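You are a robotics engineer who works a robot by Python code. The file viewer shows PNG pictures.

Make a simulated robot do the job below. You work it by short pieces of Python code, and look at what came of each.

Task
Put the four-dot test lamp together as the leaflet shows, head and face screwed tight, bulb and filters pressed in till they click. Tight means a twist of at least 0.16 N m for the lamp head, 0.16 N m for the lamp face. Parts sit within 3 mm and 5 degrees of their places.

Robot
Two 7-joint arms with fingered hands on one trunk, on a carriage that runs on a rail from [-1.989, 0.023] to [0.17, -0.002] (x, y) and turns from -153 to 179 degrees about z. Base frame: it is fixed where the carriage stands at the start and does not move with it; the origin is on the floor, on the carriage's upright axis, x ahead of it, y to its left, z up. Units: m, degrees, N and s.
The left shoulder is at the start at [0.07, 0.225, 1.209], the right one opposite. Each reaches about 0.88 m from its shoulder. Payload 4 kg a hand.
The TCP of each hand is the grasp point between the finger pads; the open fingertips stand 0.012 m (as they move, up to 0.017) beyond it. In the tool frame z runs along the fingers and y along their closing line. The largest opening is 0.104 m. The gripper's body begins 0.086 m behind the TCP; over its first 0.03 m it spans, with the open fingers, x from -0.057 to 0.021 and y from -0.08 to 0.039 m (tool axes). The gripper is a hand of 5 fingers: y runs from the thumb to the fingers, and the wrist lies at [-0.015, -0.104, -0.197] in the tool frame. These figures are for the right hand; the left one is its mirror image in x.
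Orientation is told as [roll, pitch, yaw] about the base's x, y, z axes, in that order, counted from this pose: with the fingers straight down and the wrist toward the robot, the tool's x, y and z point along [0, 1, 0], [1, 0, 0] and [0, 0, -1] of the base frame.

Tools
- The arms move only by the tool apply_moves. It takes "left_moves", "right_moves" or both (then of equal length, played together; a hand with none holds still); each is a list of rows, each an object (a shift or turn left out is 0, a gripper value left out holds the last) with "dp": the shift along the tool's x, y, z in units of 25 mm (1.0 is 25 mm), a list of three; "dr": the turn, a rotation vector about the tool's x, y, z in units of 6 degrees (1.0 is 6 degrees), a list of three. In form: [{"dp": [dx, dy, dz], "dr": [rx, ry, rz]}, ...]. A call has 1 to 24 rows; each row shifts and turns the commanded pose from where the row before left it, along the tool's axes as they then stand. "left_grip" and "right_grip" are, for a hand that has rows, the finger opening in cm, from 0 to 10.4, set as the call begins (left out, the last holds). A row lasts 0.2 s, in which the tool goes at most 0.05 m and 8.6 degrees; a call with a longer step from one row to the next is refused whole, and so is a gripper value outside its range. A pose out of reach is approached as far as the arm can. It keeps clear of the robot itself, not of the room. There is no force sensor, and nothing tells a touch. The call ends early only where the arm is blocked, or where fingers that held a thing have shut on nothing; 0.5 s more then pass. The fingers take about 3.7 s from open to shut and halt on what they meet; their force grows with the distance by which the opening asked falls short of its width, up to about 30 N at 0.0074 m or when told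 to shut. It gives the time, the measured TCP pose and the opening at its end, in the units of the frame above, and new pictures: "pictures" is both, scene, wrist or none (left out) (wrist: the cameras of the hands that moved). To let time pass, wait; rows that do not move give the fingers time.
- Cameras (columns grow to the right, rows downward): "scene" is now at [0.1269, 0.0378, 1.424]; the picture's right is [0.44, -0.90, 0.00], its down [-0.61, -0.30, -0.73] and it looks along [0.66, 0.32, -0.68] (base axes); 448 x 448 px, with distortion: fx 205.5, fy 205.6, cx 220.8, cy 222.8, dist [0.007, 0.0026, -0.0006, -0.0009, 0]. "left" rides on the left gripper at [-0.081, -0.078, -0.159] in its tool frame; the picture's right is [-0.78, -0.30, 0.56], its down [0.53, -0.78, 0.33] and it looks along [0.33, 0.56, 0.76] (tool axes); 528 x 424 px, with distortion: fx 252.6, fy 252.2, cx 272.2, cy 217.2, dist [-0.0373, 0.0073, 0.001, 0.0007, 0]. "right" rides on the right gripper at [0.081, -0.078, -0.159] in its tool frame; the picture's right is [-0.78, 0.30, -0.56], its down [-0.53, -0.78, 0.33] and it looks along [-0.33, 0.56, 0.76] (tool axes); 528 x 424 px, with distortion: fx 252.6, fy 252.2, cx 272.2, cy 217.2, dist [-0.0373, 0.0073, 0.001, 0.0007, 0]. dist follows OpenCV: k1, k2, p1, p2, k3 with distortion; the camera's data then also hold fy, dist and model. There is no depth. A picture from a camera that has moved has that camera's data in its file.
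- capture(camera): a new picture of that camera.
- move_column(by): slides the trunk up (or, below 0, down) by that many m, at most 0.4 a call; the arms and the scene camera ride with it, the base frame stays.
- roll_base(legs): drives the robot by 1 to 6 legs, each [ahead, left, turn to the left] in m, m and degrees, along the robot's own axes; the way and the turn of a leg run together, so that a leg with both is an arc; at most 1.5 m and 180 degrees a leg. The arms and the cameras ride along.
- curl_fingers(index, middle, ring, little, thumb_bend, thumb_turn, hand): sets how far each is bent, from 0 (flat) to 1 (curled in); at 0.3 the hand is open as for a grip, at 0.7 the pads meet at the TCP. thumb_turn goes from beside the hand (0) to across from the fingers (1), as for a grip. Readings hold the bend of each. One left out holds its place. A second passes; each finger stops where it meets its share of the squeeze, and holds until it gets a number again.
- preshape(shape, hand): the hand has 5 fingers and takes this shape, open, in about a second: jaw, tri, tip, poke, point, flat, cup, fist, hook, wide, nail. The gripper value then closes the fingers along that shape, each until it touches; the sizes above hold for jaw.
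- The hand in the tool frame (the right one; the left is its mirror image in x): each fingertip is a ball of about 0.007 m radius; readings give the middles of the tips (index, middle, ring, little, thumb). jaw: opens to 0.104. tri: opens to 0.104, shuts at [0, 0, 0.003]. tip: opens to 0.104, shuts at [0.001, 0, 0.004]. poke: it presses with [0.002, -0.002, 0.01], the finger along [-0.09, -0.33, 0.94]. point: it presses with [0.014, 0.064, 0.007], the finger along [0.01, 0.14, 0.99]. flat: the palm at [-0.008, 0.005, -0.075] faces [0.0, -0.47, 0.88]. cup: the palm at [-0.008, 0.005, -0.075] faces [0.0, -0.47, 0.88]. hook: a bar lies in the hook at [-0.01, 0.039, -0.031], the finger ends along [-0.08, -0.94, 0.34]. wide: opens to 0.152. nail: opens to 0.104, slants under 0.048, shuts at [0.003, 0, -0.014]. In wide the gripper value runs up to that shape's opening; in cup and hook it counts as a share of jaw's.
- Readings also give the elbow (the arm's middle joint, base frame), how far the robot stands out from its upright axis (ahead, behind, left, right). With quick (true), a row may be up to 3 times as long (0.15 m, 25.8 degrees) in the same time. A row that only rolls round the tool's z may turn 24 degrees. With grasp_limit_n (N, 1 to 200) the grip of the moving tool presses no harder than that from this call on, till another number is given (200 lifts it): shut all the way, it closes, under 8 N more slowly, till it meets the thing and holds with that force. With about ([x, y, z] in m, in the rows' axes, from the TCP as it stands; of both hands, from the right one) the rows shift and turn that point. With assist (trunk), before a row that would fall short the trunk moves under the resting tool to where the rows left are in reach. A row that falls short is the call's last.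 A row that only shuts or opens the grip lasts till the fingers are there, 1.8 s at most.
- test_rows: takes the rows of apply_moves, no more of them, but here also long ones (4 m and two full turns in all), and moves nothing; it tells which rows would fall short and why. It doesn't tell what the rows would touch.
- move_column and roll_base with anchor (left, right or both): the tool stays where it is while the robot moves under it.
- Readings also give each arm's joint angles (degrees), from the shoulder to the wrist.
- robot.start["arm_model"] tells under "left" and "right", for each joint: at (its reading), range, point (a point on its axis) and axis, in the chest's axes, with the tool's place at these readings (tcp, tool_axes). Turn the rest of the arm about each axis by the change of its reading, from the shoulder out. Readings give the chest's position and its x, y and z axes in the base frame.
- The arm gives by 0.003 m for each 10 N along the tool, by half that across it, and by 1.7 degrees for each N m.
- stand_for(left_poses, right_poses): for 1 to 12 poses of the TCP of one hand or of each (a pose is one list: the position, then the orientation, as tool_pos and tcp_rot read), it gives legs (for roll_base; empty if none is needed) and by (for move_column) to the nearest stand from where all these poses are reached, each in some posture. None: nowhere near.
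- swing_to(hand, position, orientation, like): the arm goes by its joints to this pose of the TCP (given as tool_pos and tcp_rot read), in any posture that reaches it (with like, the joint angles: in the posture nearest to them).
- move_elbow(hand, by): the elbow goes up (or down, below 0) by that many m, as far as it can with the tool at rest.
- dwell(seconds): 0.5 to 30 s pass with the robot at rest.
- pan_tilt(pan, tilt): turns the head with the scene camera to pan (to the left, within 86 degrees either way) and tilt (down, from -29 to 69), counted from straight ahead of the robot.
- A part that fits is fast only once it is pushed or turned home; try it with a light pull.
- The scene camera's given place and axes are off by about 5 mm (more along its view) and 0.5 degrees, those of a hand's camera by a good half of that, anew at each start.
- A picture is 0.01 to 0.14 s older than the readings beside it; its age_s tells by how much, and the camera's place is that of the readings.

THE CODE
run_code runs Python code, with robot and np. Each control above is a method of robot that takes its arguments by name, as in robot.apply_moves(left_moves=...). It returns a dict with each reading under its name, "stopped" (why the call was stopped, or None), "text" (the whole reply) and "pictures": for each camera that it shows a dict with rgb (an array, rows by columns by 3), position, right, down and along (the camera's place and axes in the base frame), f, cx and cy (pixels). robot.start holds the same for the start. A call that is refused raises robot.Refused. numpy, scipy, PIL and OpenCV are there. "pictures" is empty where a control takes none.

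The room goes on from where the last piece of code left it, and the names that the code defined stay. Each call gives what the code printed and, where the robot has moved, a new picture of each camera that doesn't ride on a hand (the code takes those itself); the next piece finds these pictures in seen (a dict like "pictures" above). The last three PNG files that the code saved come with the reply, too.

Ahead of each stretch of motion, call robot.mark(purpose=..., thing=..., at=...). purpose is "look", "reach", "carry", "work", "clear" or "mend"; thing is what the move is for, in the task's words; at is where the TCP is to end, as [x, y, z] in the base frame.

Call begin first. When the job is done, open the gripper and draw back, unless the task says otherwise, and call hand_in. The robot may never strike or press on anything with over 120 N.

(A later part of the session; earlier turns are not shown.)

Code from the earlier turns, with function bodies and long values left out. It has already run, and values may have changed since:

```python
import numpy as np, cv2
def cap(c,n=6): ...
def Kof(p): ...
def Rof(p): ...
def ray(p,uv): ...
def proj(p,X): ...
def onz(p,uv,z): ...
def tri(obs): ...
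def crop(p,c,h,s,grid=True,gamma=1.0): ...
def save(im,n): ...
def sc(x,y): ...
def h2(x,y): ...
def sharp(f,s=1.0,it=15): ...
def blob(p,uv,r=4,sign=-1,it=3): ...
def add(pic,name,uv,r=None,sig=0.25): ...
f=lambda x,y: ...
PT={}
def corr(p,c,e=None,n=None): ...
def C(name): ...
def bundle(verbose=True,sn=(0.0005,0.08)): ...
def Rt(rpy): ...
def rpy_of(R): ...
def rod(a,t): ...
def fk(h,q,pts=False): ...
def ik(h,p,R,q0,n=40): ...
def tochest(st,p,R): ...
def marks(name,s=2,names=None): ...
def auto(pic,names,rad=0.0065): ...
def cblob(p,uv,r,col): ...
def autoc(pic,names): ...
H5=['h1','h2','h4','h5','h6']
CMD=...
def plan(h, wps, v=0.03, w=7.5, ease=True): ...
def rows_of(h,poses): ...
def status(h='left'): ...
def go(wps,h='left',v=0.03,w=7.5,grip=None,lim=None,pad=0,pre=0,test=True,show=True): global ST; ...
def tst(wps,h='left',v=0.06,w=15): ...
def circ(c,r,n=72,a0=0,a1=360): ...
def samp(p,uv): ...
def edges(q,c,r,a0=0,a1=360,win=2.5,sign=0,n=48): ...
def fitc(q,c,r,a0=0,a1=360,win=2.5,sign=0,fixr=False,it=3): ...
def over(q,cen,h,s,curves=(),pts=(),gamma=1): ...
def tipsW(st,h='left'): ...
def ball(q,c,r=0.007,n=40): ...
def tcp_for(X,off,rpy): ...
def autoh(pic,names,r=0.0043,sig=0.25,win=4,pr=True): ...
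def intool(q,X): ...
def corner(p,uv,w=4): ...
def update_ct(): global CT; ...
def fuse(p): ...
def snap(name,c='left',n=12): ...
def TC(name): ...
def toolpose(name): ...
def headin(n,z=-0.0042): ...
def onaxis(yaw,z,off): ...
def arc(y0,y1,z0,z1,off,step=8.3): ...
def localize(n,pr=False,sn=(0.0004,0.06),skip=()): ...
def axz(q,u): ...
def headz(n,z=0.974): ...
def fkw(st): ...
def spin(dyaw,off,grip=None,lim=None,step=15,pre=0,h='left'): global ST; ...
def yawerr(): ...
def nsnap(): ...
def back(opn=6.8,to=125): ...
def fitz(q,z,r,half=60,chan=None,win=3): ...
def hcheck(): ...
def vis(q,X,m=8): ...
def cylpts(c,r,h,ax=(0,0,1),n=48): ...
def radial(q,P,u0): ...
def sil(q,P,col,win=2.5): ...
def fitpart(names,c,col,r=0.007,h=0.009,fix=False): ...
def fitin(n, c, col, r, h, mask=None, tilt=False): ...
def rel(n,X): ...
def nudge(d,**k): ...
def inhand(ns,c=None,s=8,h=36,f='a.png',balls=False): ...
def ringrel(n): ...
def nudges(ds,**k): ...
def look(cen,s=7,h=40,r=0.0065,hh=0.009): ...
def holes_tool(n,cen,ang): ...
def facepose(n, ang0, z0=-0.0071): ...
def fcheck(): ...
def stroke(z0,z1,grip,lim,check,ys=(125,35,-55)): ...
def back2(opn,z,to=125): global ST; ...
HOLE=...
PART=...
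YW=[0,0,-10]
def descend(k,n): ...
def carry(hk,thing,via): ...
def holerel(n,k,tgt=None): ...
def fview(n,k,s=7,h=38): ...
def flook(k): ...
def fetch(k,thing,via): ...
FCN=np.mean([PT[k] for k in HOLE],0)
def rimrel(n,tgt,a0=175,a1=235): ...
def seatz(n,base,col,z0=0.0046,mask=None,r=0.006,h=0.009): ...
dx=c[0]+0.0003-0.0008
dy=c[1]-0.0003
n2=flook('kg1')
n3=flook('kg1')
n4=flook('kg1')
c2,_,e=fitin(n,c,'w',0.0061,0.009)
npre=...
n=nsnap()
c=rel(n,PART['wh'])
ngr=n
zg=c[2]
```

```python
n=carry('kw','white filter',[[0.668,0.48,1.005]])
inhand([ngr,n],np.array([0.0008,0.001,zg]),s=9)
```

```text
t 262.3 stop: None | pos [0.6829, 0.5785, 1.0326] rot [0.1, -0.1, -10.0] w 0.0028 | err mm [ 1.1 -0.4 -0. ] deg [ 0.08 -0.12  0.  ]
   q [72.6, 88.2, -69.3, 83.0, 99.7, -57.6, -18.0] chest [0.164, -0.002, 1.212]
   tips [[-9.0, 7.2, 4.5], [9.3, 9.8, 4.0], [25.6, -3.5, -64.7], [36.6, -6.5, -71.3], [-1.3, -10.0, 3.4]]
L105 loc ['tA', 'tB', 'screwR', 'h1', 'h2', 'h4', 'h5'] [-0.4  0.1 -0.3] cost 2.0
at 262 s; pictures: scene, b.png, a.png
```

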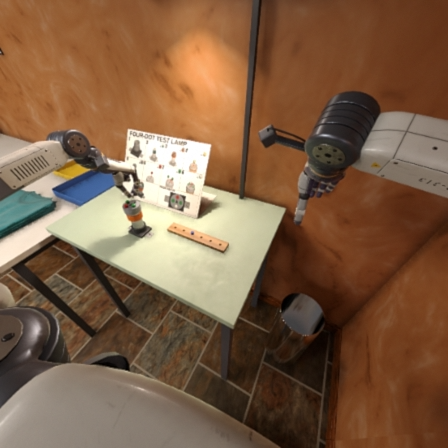

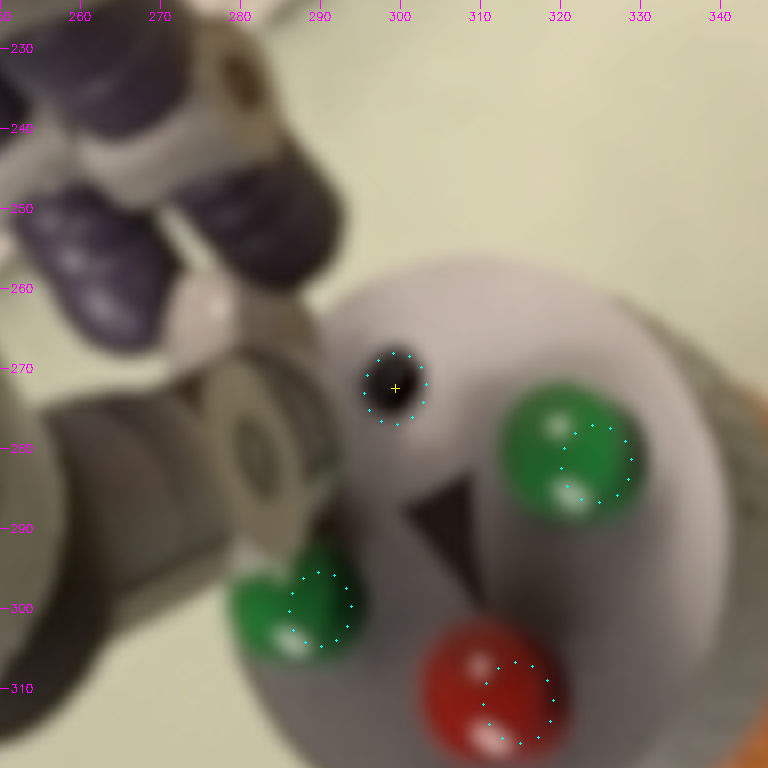

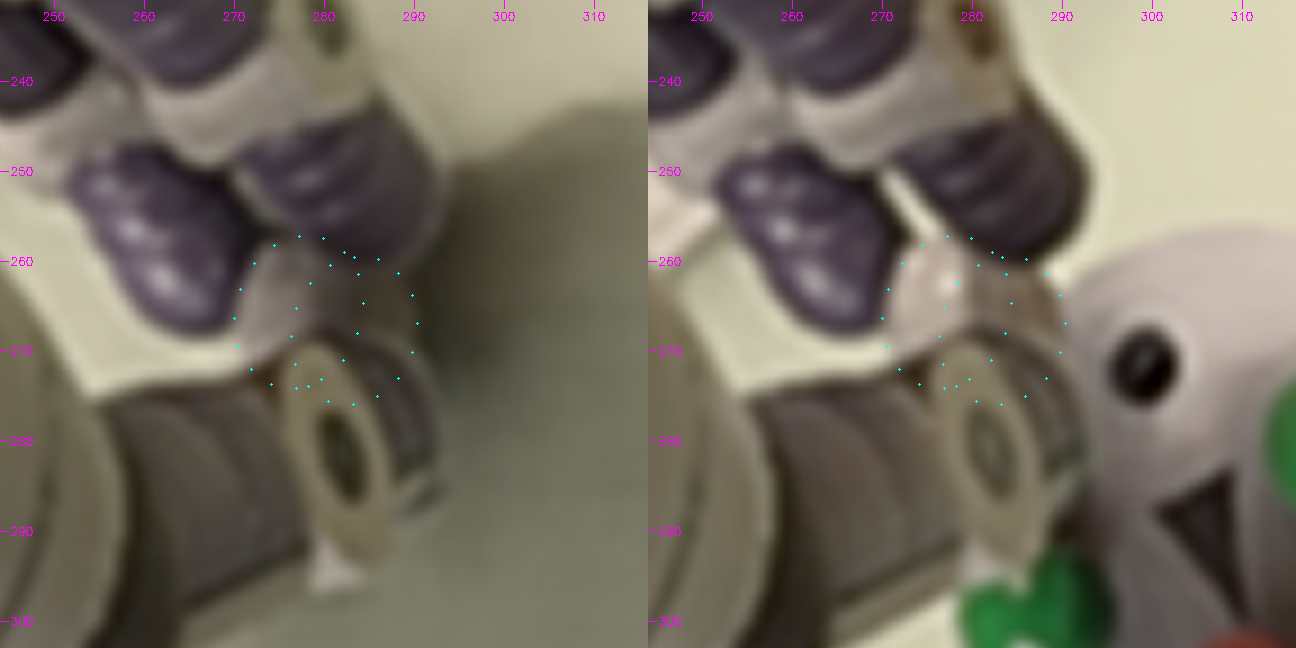

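```python
print('g',seatz(n,PT['kg1'],'w'),seatz(n,PT['kg1'],'g'),'r',seatz(n,PT['kr'],'w'),seatz(n,PT['kr'],'r'))
c=holerel(n,'kw');rimrel(n,'kw',100,240)
BO=np.array([0.0012,0.0008,zg+0.0138])
nudge(c-BO,v=0.007)
n0=n;n=nsnap();localize(n);c=rel(n,PT['kw']);print(c);rimrel(n,'kw',120,240)
inhand([n0,n],np.array([0.0008,0.001,zg]),s=9)
q=C(n);save(over(q,(295,280),42,8,[circ(PT['kw'],0.00385,12),circ(FCN,0.0295)]+[cylpts(PT[k]+[0,0,0.0046],0.0061,0.009,n=12) for k in ['kr','kg1']],gamma=0.7),'b.png')
```

```text
g (array([ 5.6, -0.6]), np.float64(0.1)) (array([ 5.7, -0.1]), np.float64(0.37)) r (array([ 4.6, -0.8]), np.float64(0.21)) (array([ 5.3, -0.2]), np.float64(0.4))
   kw pred [ 0.5  1.4 39.1] seen [ 0.4  2.2 39.1] 3.68 0.01
   rim shift [-0.2  0.5  0. ] 0.07
t 263.2 stop: None | pos [0.6815, 0.577, 1.0144] rot [0.1, -0.1, -10.0] w 0.0028 | err mm [-1.5 -1.  -1.1] deg [ 0.08 -0.12  0.  ]
   q [70.8, 88.2, -70.4, 83.4, 100.1, -54.6, -18.1] chest [0.1638, -0.0023, 1.212]
   tips [[-9.0, 7.2, 4.5], [9.3, 9.8, 4.0], [25.6, -3.5, -64.7], [36.6, -6.5, -71.3], [-1.3, -10.0, 3.4]]
L106 loc ['tA', 'tB', 'screwR', 'h1', 'h2', 'h4', 'h5'] [ 0.3  0.2 -0.1] cost 1.6
[0.0024 0.0009 0.0218]
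   rim shift [-0.1 -0.2  0. ] 0.07
at 263 s; pictures: scene, a.png, b.png
```

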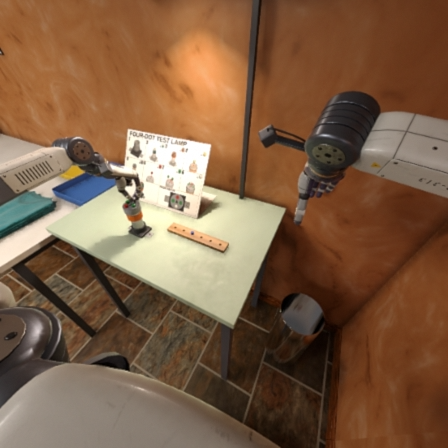

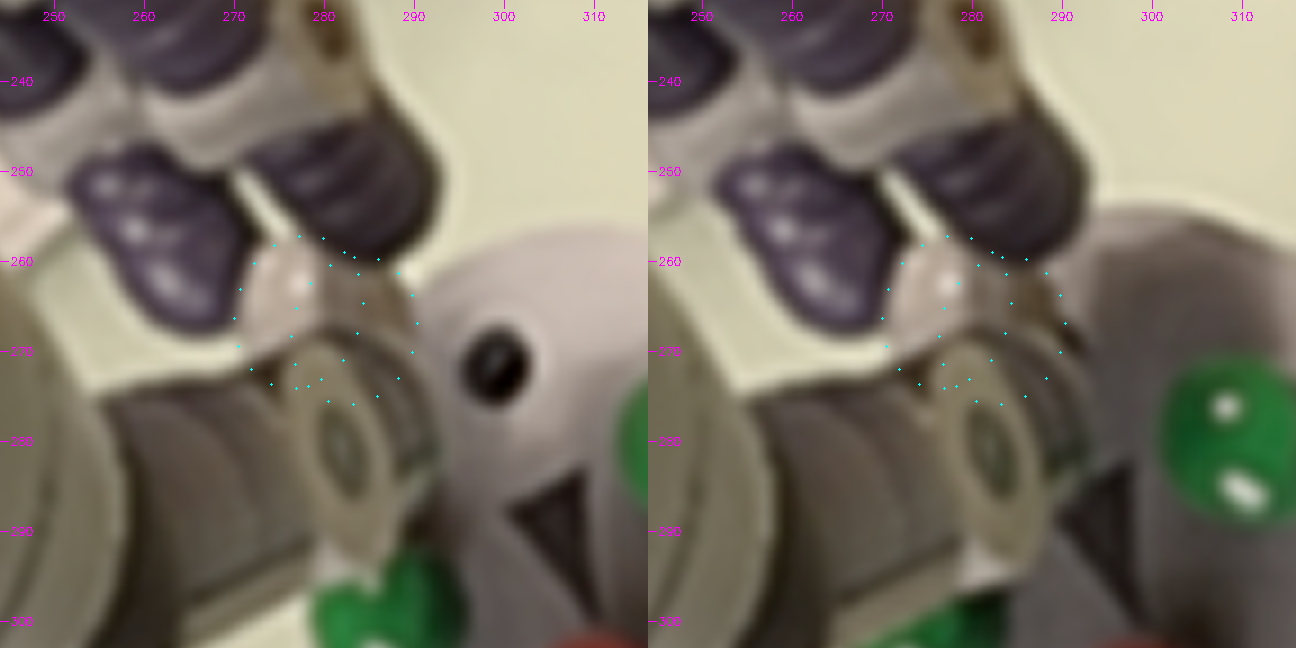

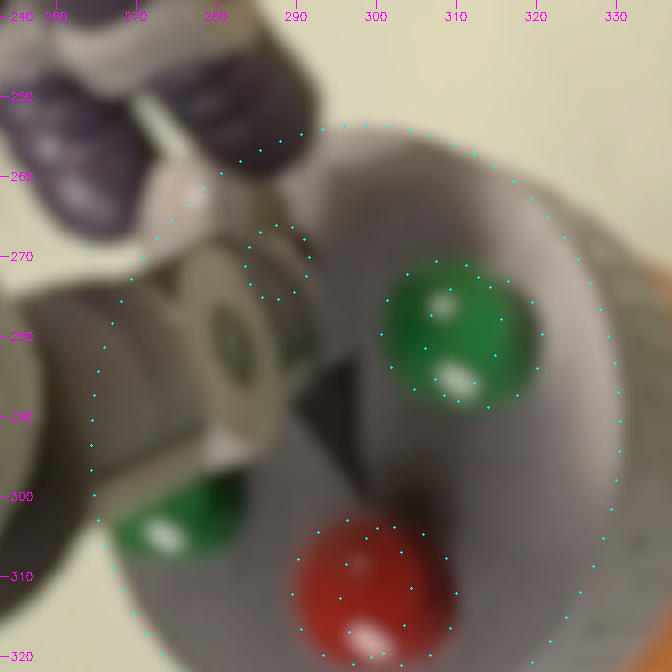

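```python
d=c-BO;d[:2]*=0.85
nudges([[d[0],d[1],0.001],[d[0],d[1],0.0065]],v=0.002)
n0=n;n=flook('kw');rimrel(n,'kw',130,240)
inhand([n0,n],np.array([0.0008,0.001,zg]),s=9)
```

```text
t 264.5 stop: None | pos [0.6833, 0.5787, 1.0085] rot [0.1, -0.1, -10.0] w 0.0027 | err mm [ 0.1 -0.3 -0.5] deg [ 0.08 -0.12  0.  ]
   q [70.2, 88.0, -70.7, 83.0, 100.4, -53.7, -18.7] chest [0.1637, -0.0022, 1.212]
   tips [[-9.0, 7.2, 4.5], [9.3, 9.8, 4.0], [25.6, -3.5, -64.7], [36.6, -6.5, -71.3], [-1.3, -10.0, 3.4]]
L107 loc ['tA', 'tB', 'screwR', 'h1', 'h2', 'h4', 'h5'] [-0.3 -0.  -0.2] cost 0.9
   hole in tool [ 0.8  0.9 15.1] lag mm -1.2
   rim shift [-0.2  0.   0. ] 0.07
at 264 s; pictures: scene, a.png
```

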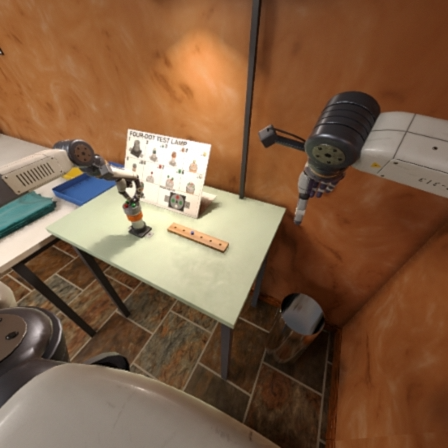

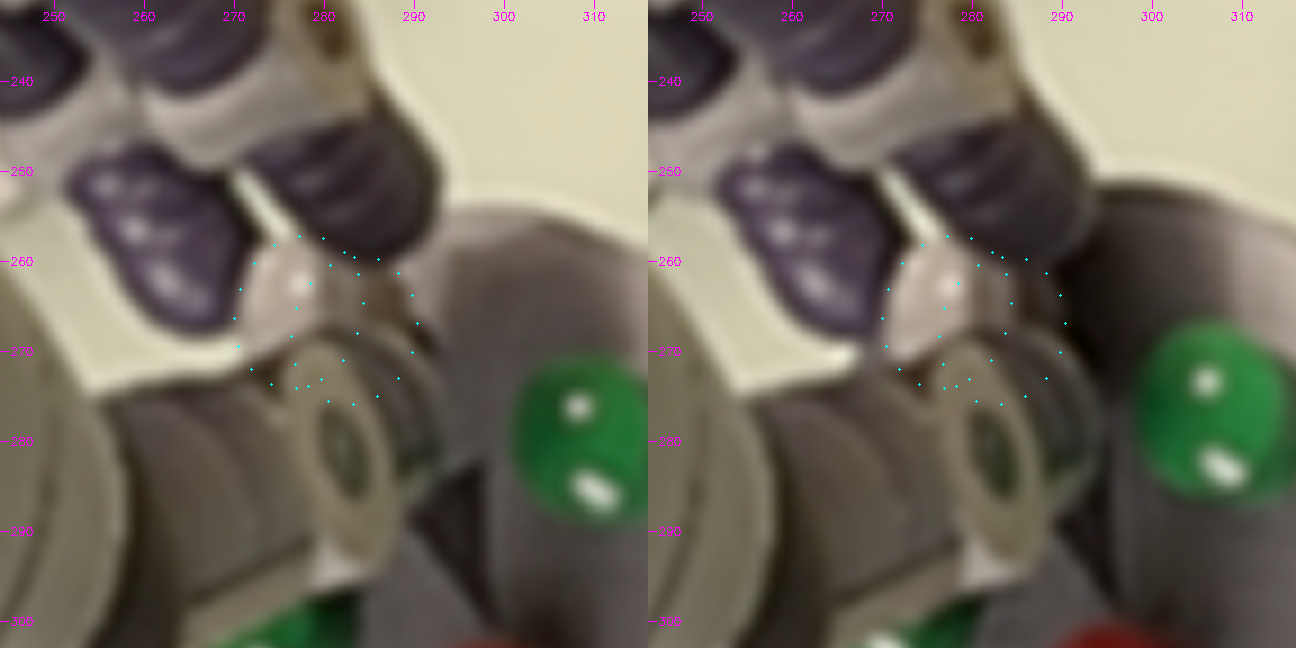

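```python
robot.mark(purpose='work',thing='white filter',at=(CMD['left'][0]-[0,0,0.004]).tolist())
nudge([0,0,0.009],v=0.0015,lim=9)
n1=flook('kw')
lag=toolpose(n1)[0][2]-CMD['left'][0][2]+0.0008
nudges([[0,0,-lag],[0,0,-lag-0.0035]],v=0.0015,lim=2,pre=1)
n2=flook('kw')
save(np.hstack([fview(k,'kw',6,34) for k in (n,n1,n2)]),'a.png')
```

```text
t 265.7 stop: None | pos [0.6835, 0.5796, 1.004] rot [0.2, -0.2, -9.9] w 0.0023 | err mm [0.3 0.6 4. ] deg [ 0.16 -0.23  0.1 ]
   q [69.6, 87.9, -71.0, 82.8, 100.7, -52.8, -19.1] chest [0.1634, -0.002, 1.2132]
   tips [[-7.4, 6.5, 4.8], [10.4, 8.4, 4.3], [25.6, -3.5, -64.7], [36.6, -6.5, -71.3], [-1.8, -9.8, 2.7]]
L108 loc ['tA', 'tB', 'screwR', 'h1', 'h2', 'h4', 'h5'] [-0.1 -0.1 -0.1] cost 0.4
   hole in tool [ 0.9  0.7 11.6] lag mm 4.3
t 267.8 stop: None | pos [0.6843, 0.5784, 1.0094] rot [0.2, -0.2, -9.9] w 0.0011 | err mm [ 1.1 -0.6  0.9] deg [ 0.16 -0.23  0.1 ]
   q [70.0, 88.0, -70.4, 82.9, 100.4, -53.8, -18.7] chest [0.1625, -0.0013, 1.2129]
   tips [[-8.6, 6.0, 3.8], [8.5, 8.7, 4.1], [25.0, -6.2, -58.8], [36.4, -6.8, -65.4], [1.2, -9.4, 3.0]]
L109 loc ['tA', 'tB', 'screwR', 'h1', 'h2', 'h4', 'h5'] [-0.2 -0.2  0. ] cost 0.7
   hole in tool [ 0.5  0.5 16.2] lag mm 0.3
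at 268 s; pictures: scene, a.png
```

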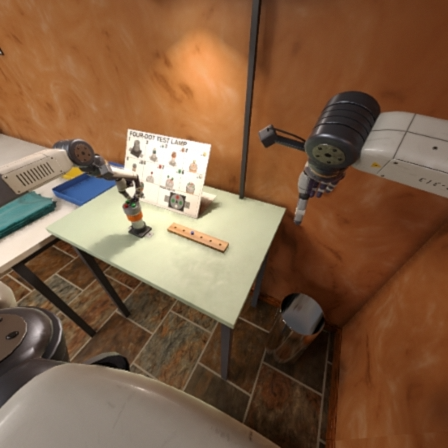

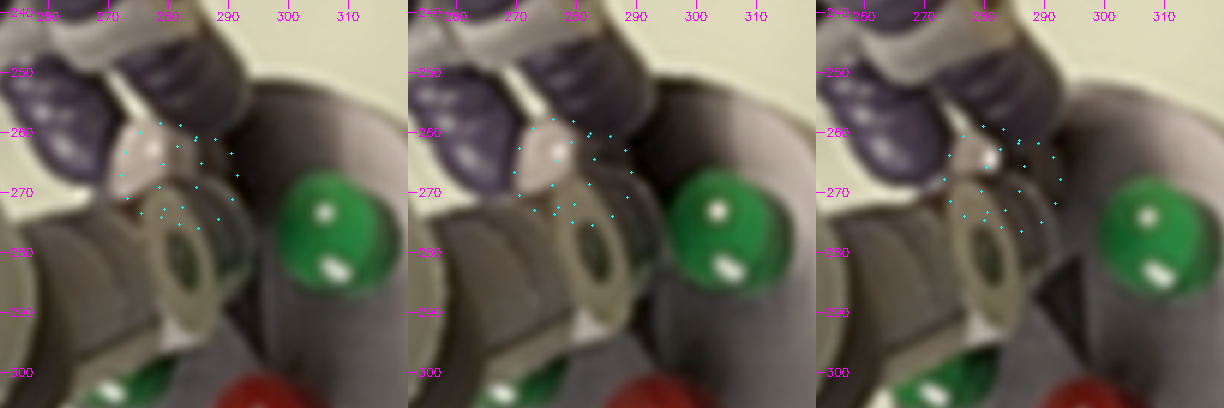

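```python
p0=CMD['left'][0].copy()
robot.mark(purpose='clear',thing='four-dot test lamp',at=[0.685,0.585,1.075])
go([(p0+[0,0,0.018],YW),([0.685,0.585,1.075],YW)],grip=4.5,lim=200,v=[0.009,0.017])
n=nsnap();localize(n);rimrel(n,'kw',0,360);q=C(n)
for k,col in [('kr','r'),('kg1','g'),('kg2','g'),('kw','w')]: print(k,seatz(n,PT[k],col),seatz(n,PT[k],'w'))
save(np.hstack([over(q,FCN,45,7,[circ(FCN,0.0295)]+[cylpts(PT[k]+[0,0,0.0046],0.0061,0.009,n=12) for k in HOLE],gamma=0.75),crop(q,proj(q,FCN),45,7,gamma=0.75)]),'a.png');save(marks(n,names=H5+['blue']),'b.png')
```

```text
t 269.4 stop: None | pos [0.685, 0.5841, 1.075] rot [0.1, -0.1, -10.0] w 0.044 | err mm [ 0.  -0.9  0. ] deg [ 0.08 -0.12  0.  ]
   q [75.3, 86.6, -64.0, 80.4, 98.0, -65.4, -17.9] chest [0.1625, -0.0011, 1.2129]
   tips [[-8.8, 30.3, 3.5], [8.0, 28.7, 4.1], [25.2, -6.8, -55.2], [35.1, -7.5, -61.7], [0.4, -29.8, 3.1]]
L110 loc ['tA', 'tB', 'screwR', 'h1', 'h2', 'h4', 'h5'] [ 0.   0.6 -0.2] cost 3.2
   rim shift [-0.4  0.1  0. ] 0.09
kr (array([5. , 0.1]), np.float64(0.39)) (array([ 3.4, -0.5]), np.float64(0.2))
kg1 (array([5.4, 0.2]), np.float64(0.42)) (array([ 4.4, -0.3]), np.float64(0.1))
kg2 (array([ 4.3, -0. ]), np.float64(0.53)) (array([ 4.5, -0.2]), np.float64(0.25))
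kw (array([ 5.6, -0.3]), np.float64(0.37)) (array([ 5.6, -0.3]), np.float64(0.37))
at 269 s; pictures: scene, a.png, b.png
```

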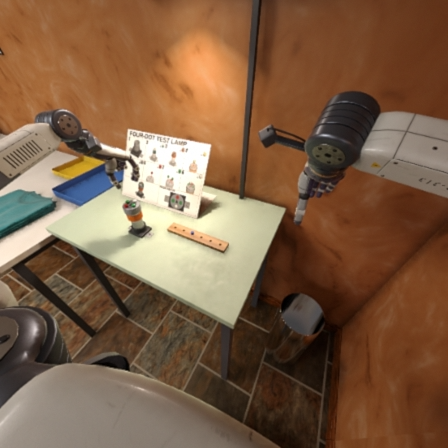

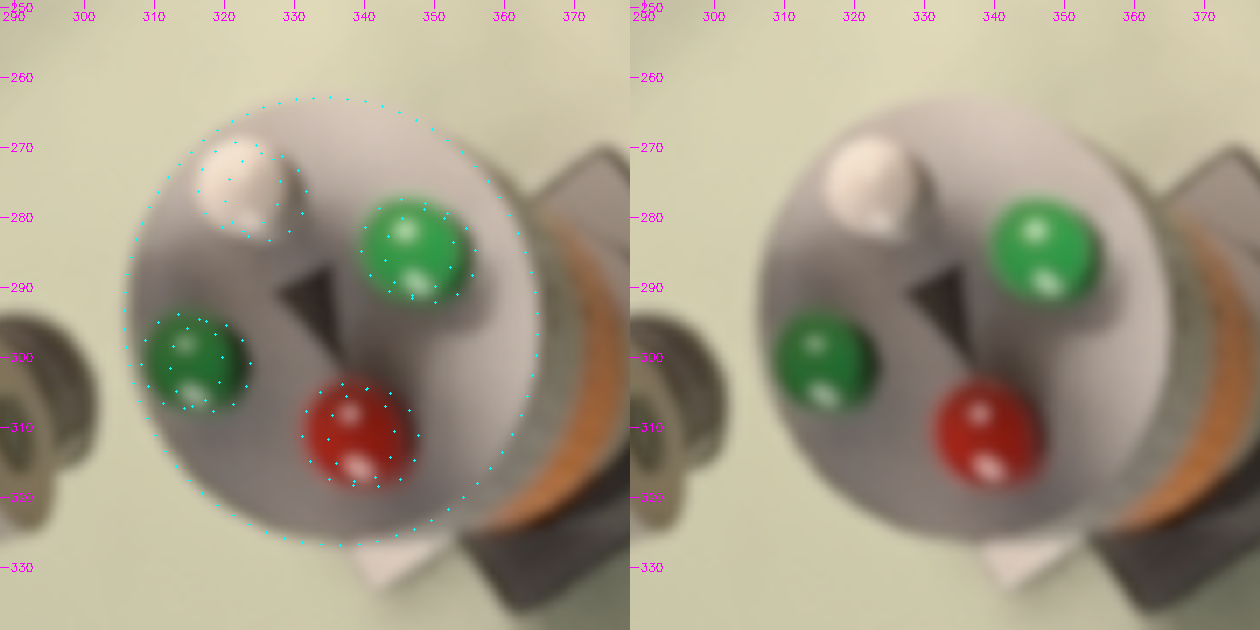

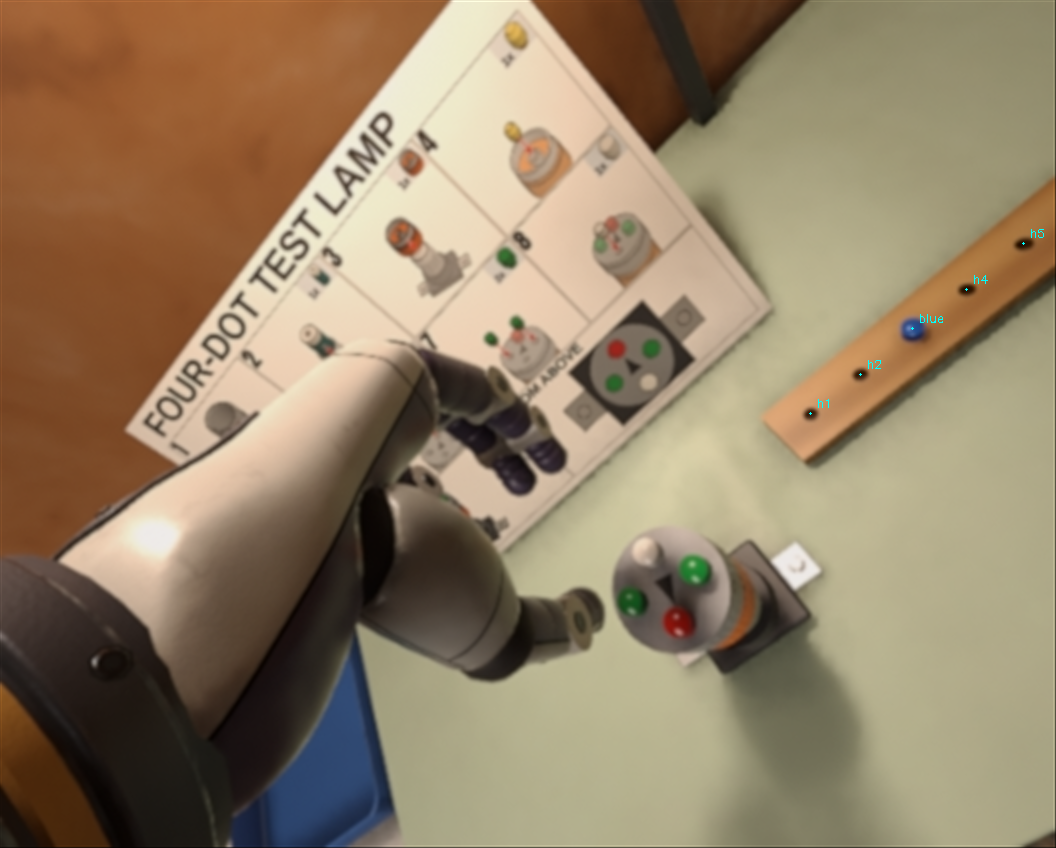

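```python
robot.mark(purpose='clear',thing='four-dot test lamp',at=[0.60,0.55,1.125])
go([([0.60,0.55,1.125],YW)],grip=10.0,v=0.013)
snap('SF','scene',4);save(crop(C('SF'),(165,205),(100,90),5),'a.png')
```

```text
t 271.7 stop: None | pos [0.5995, 0.5503, 1.1235] rot [0.2, -0.1, -9.9] w 0.0965 | err mm [-0.5  0.3 -1.5] deg [ 0.18 -0.13  0.1 ]
   q [76.5, 100.7, -60.5, 99.1, 101.5, -69.0, -10.4] chest [0.1624, -0.0012, 1.2129]
   tips [[-9.1, 57.0, 4.1], [7.8, 57.8, 2.8], [25.2, -6.8, -55.2], [35.1, -7.5, -61.7], [0.7, -56.9, 2.1]]
at 272 s; pictures: scene, a.png
```

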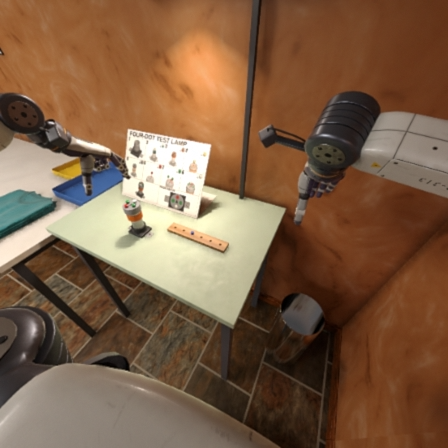

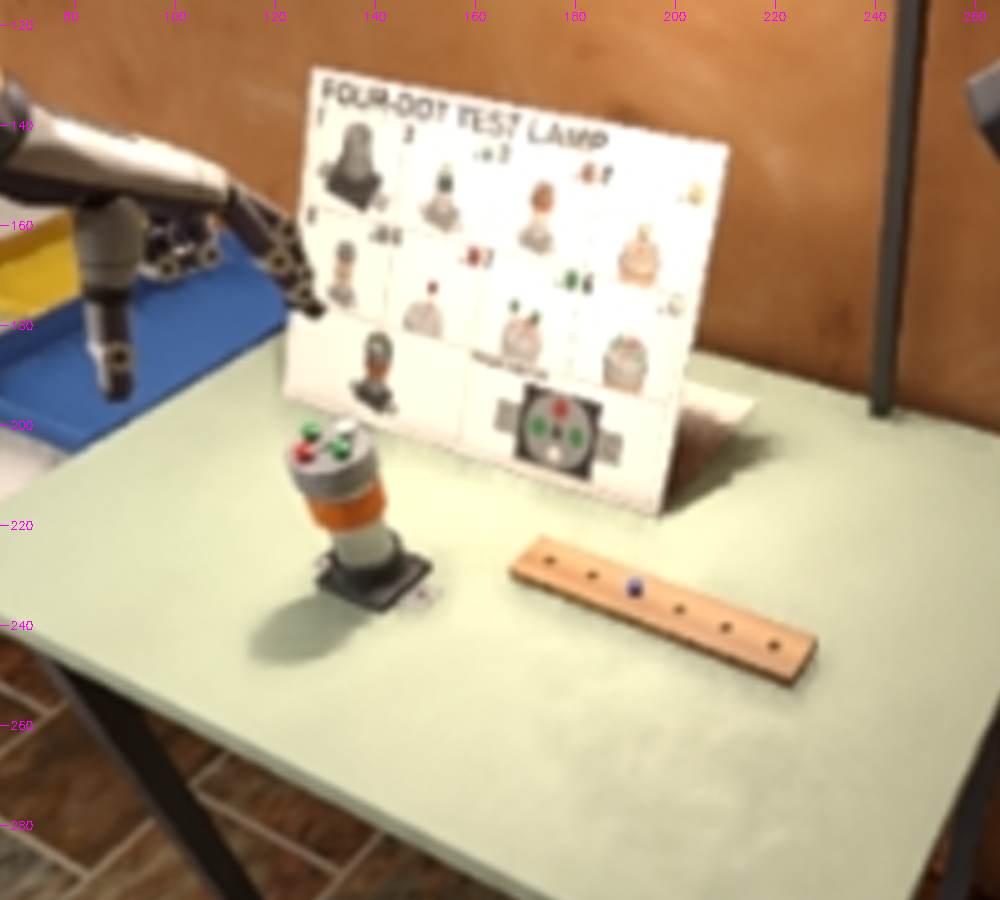

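Request:
hand_in()

```text
Handed in.
```

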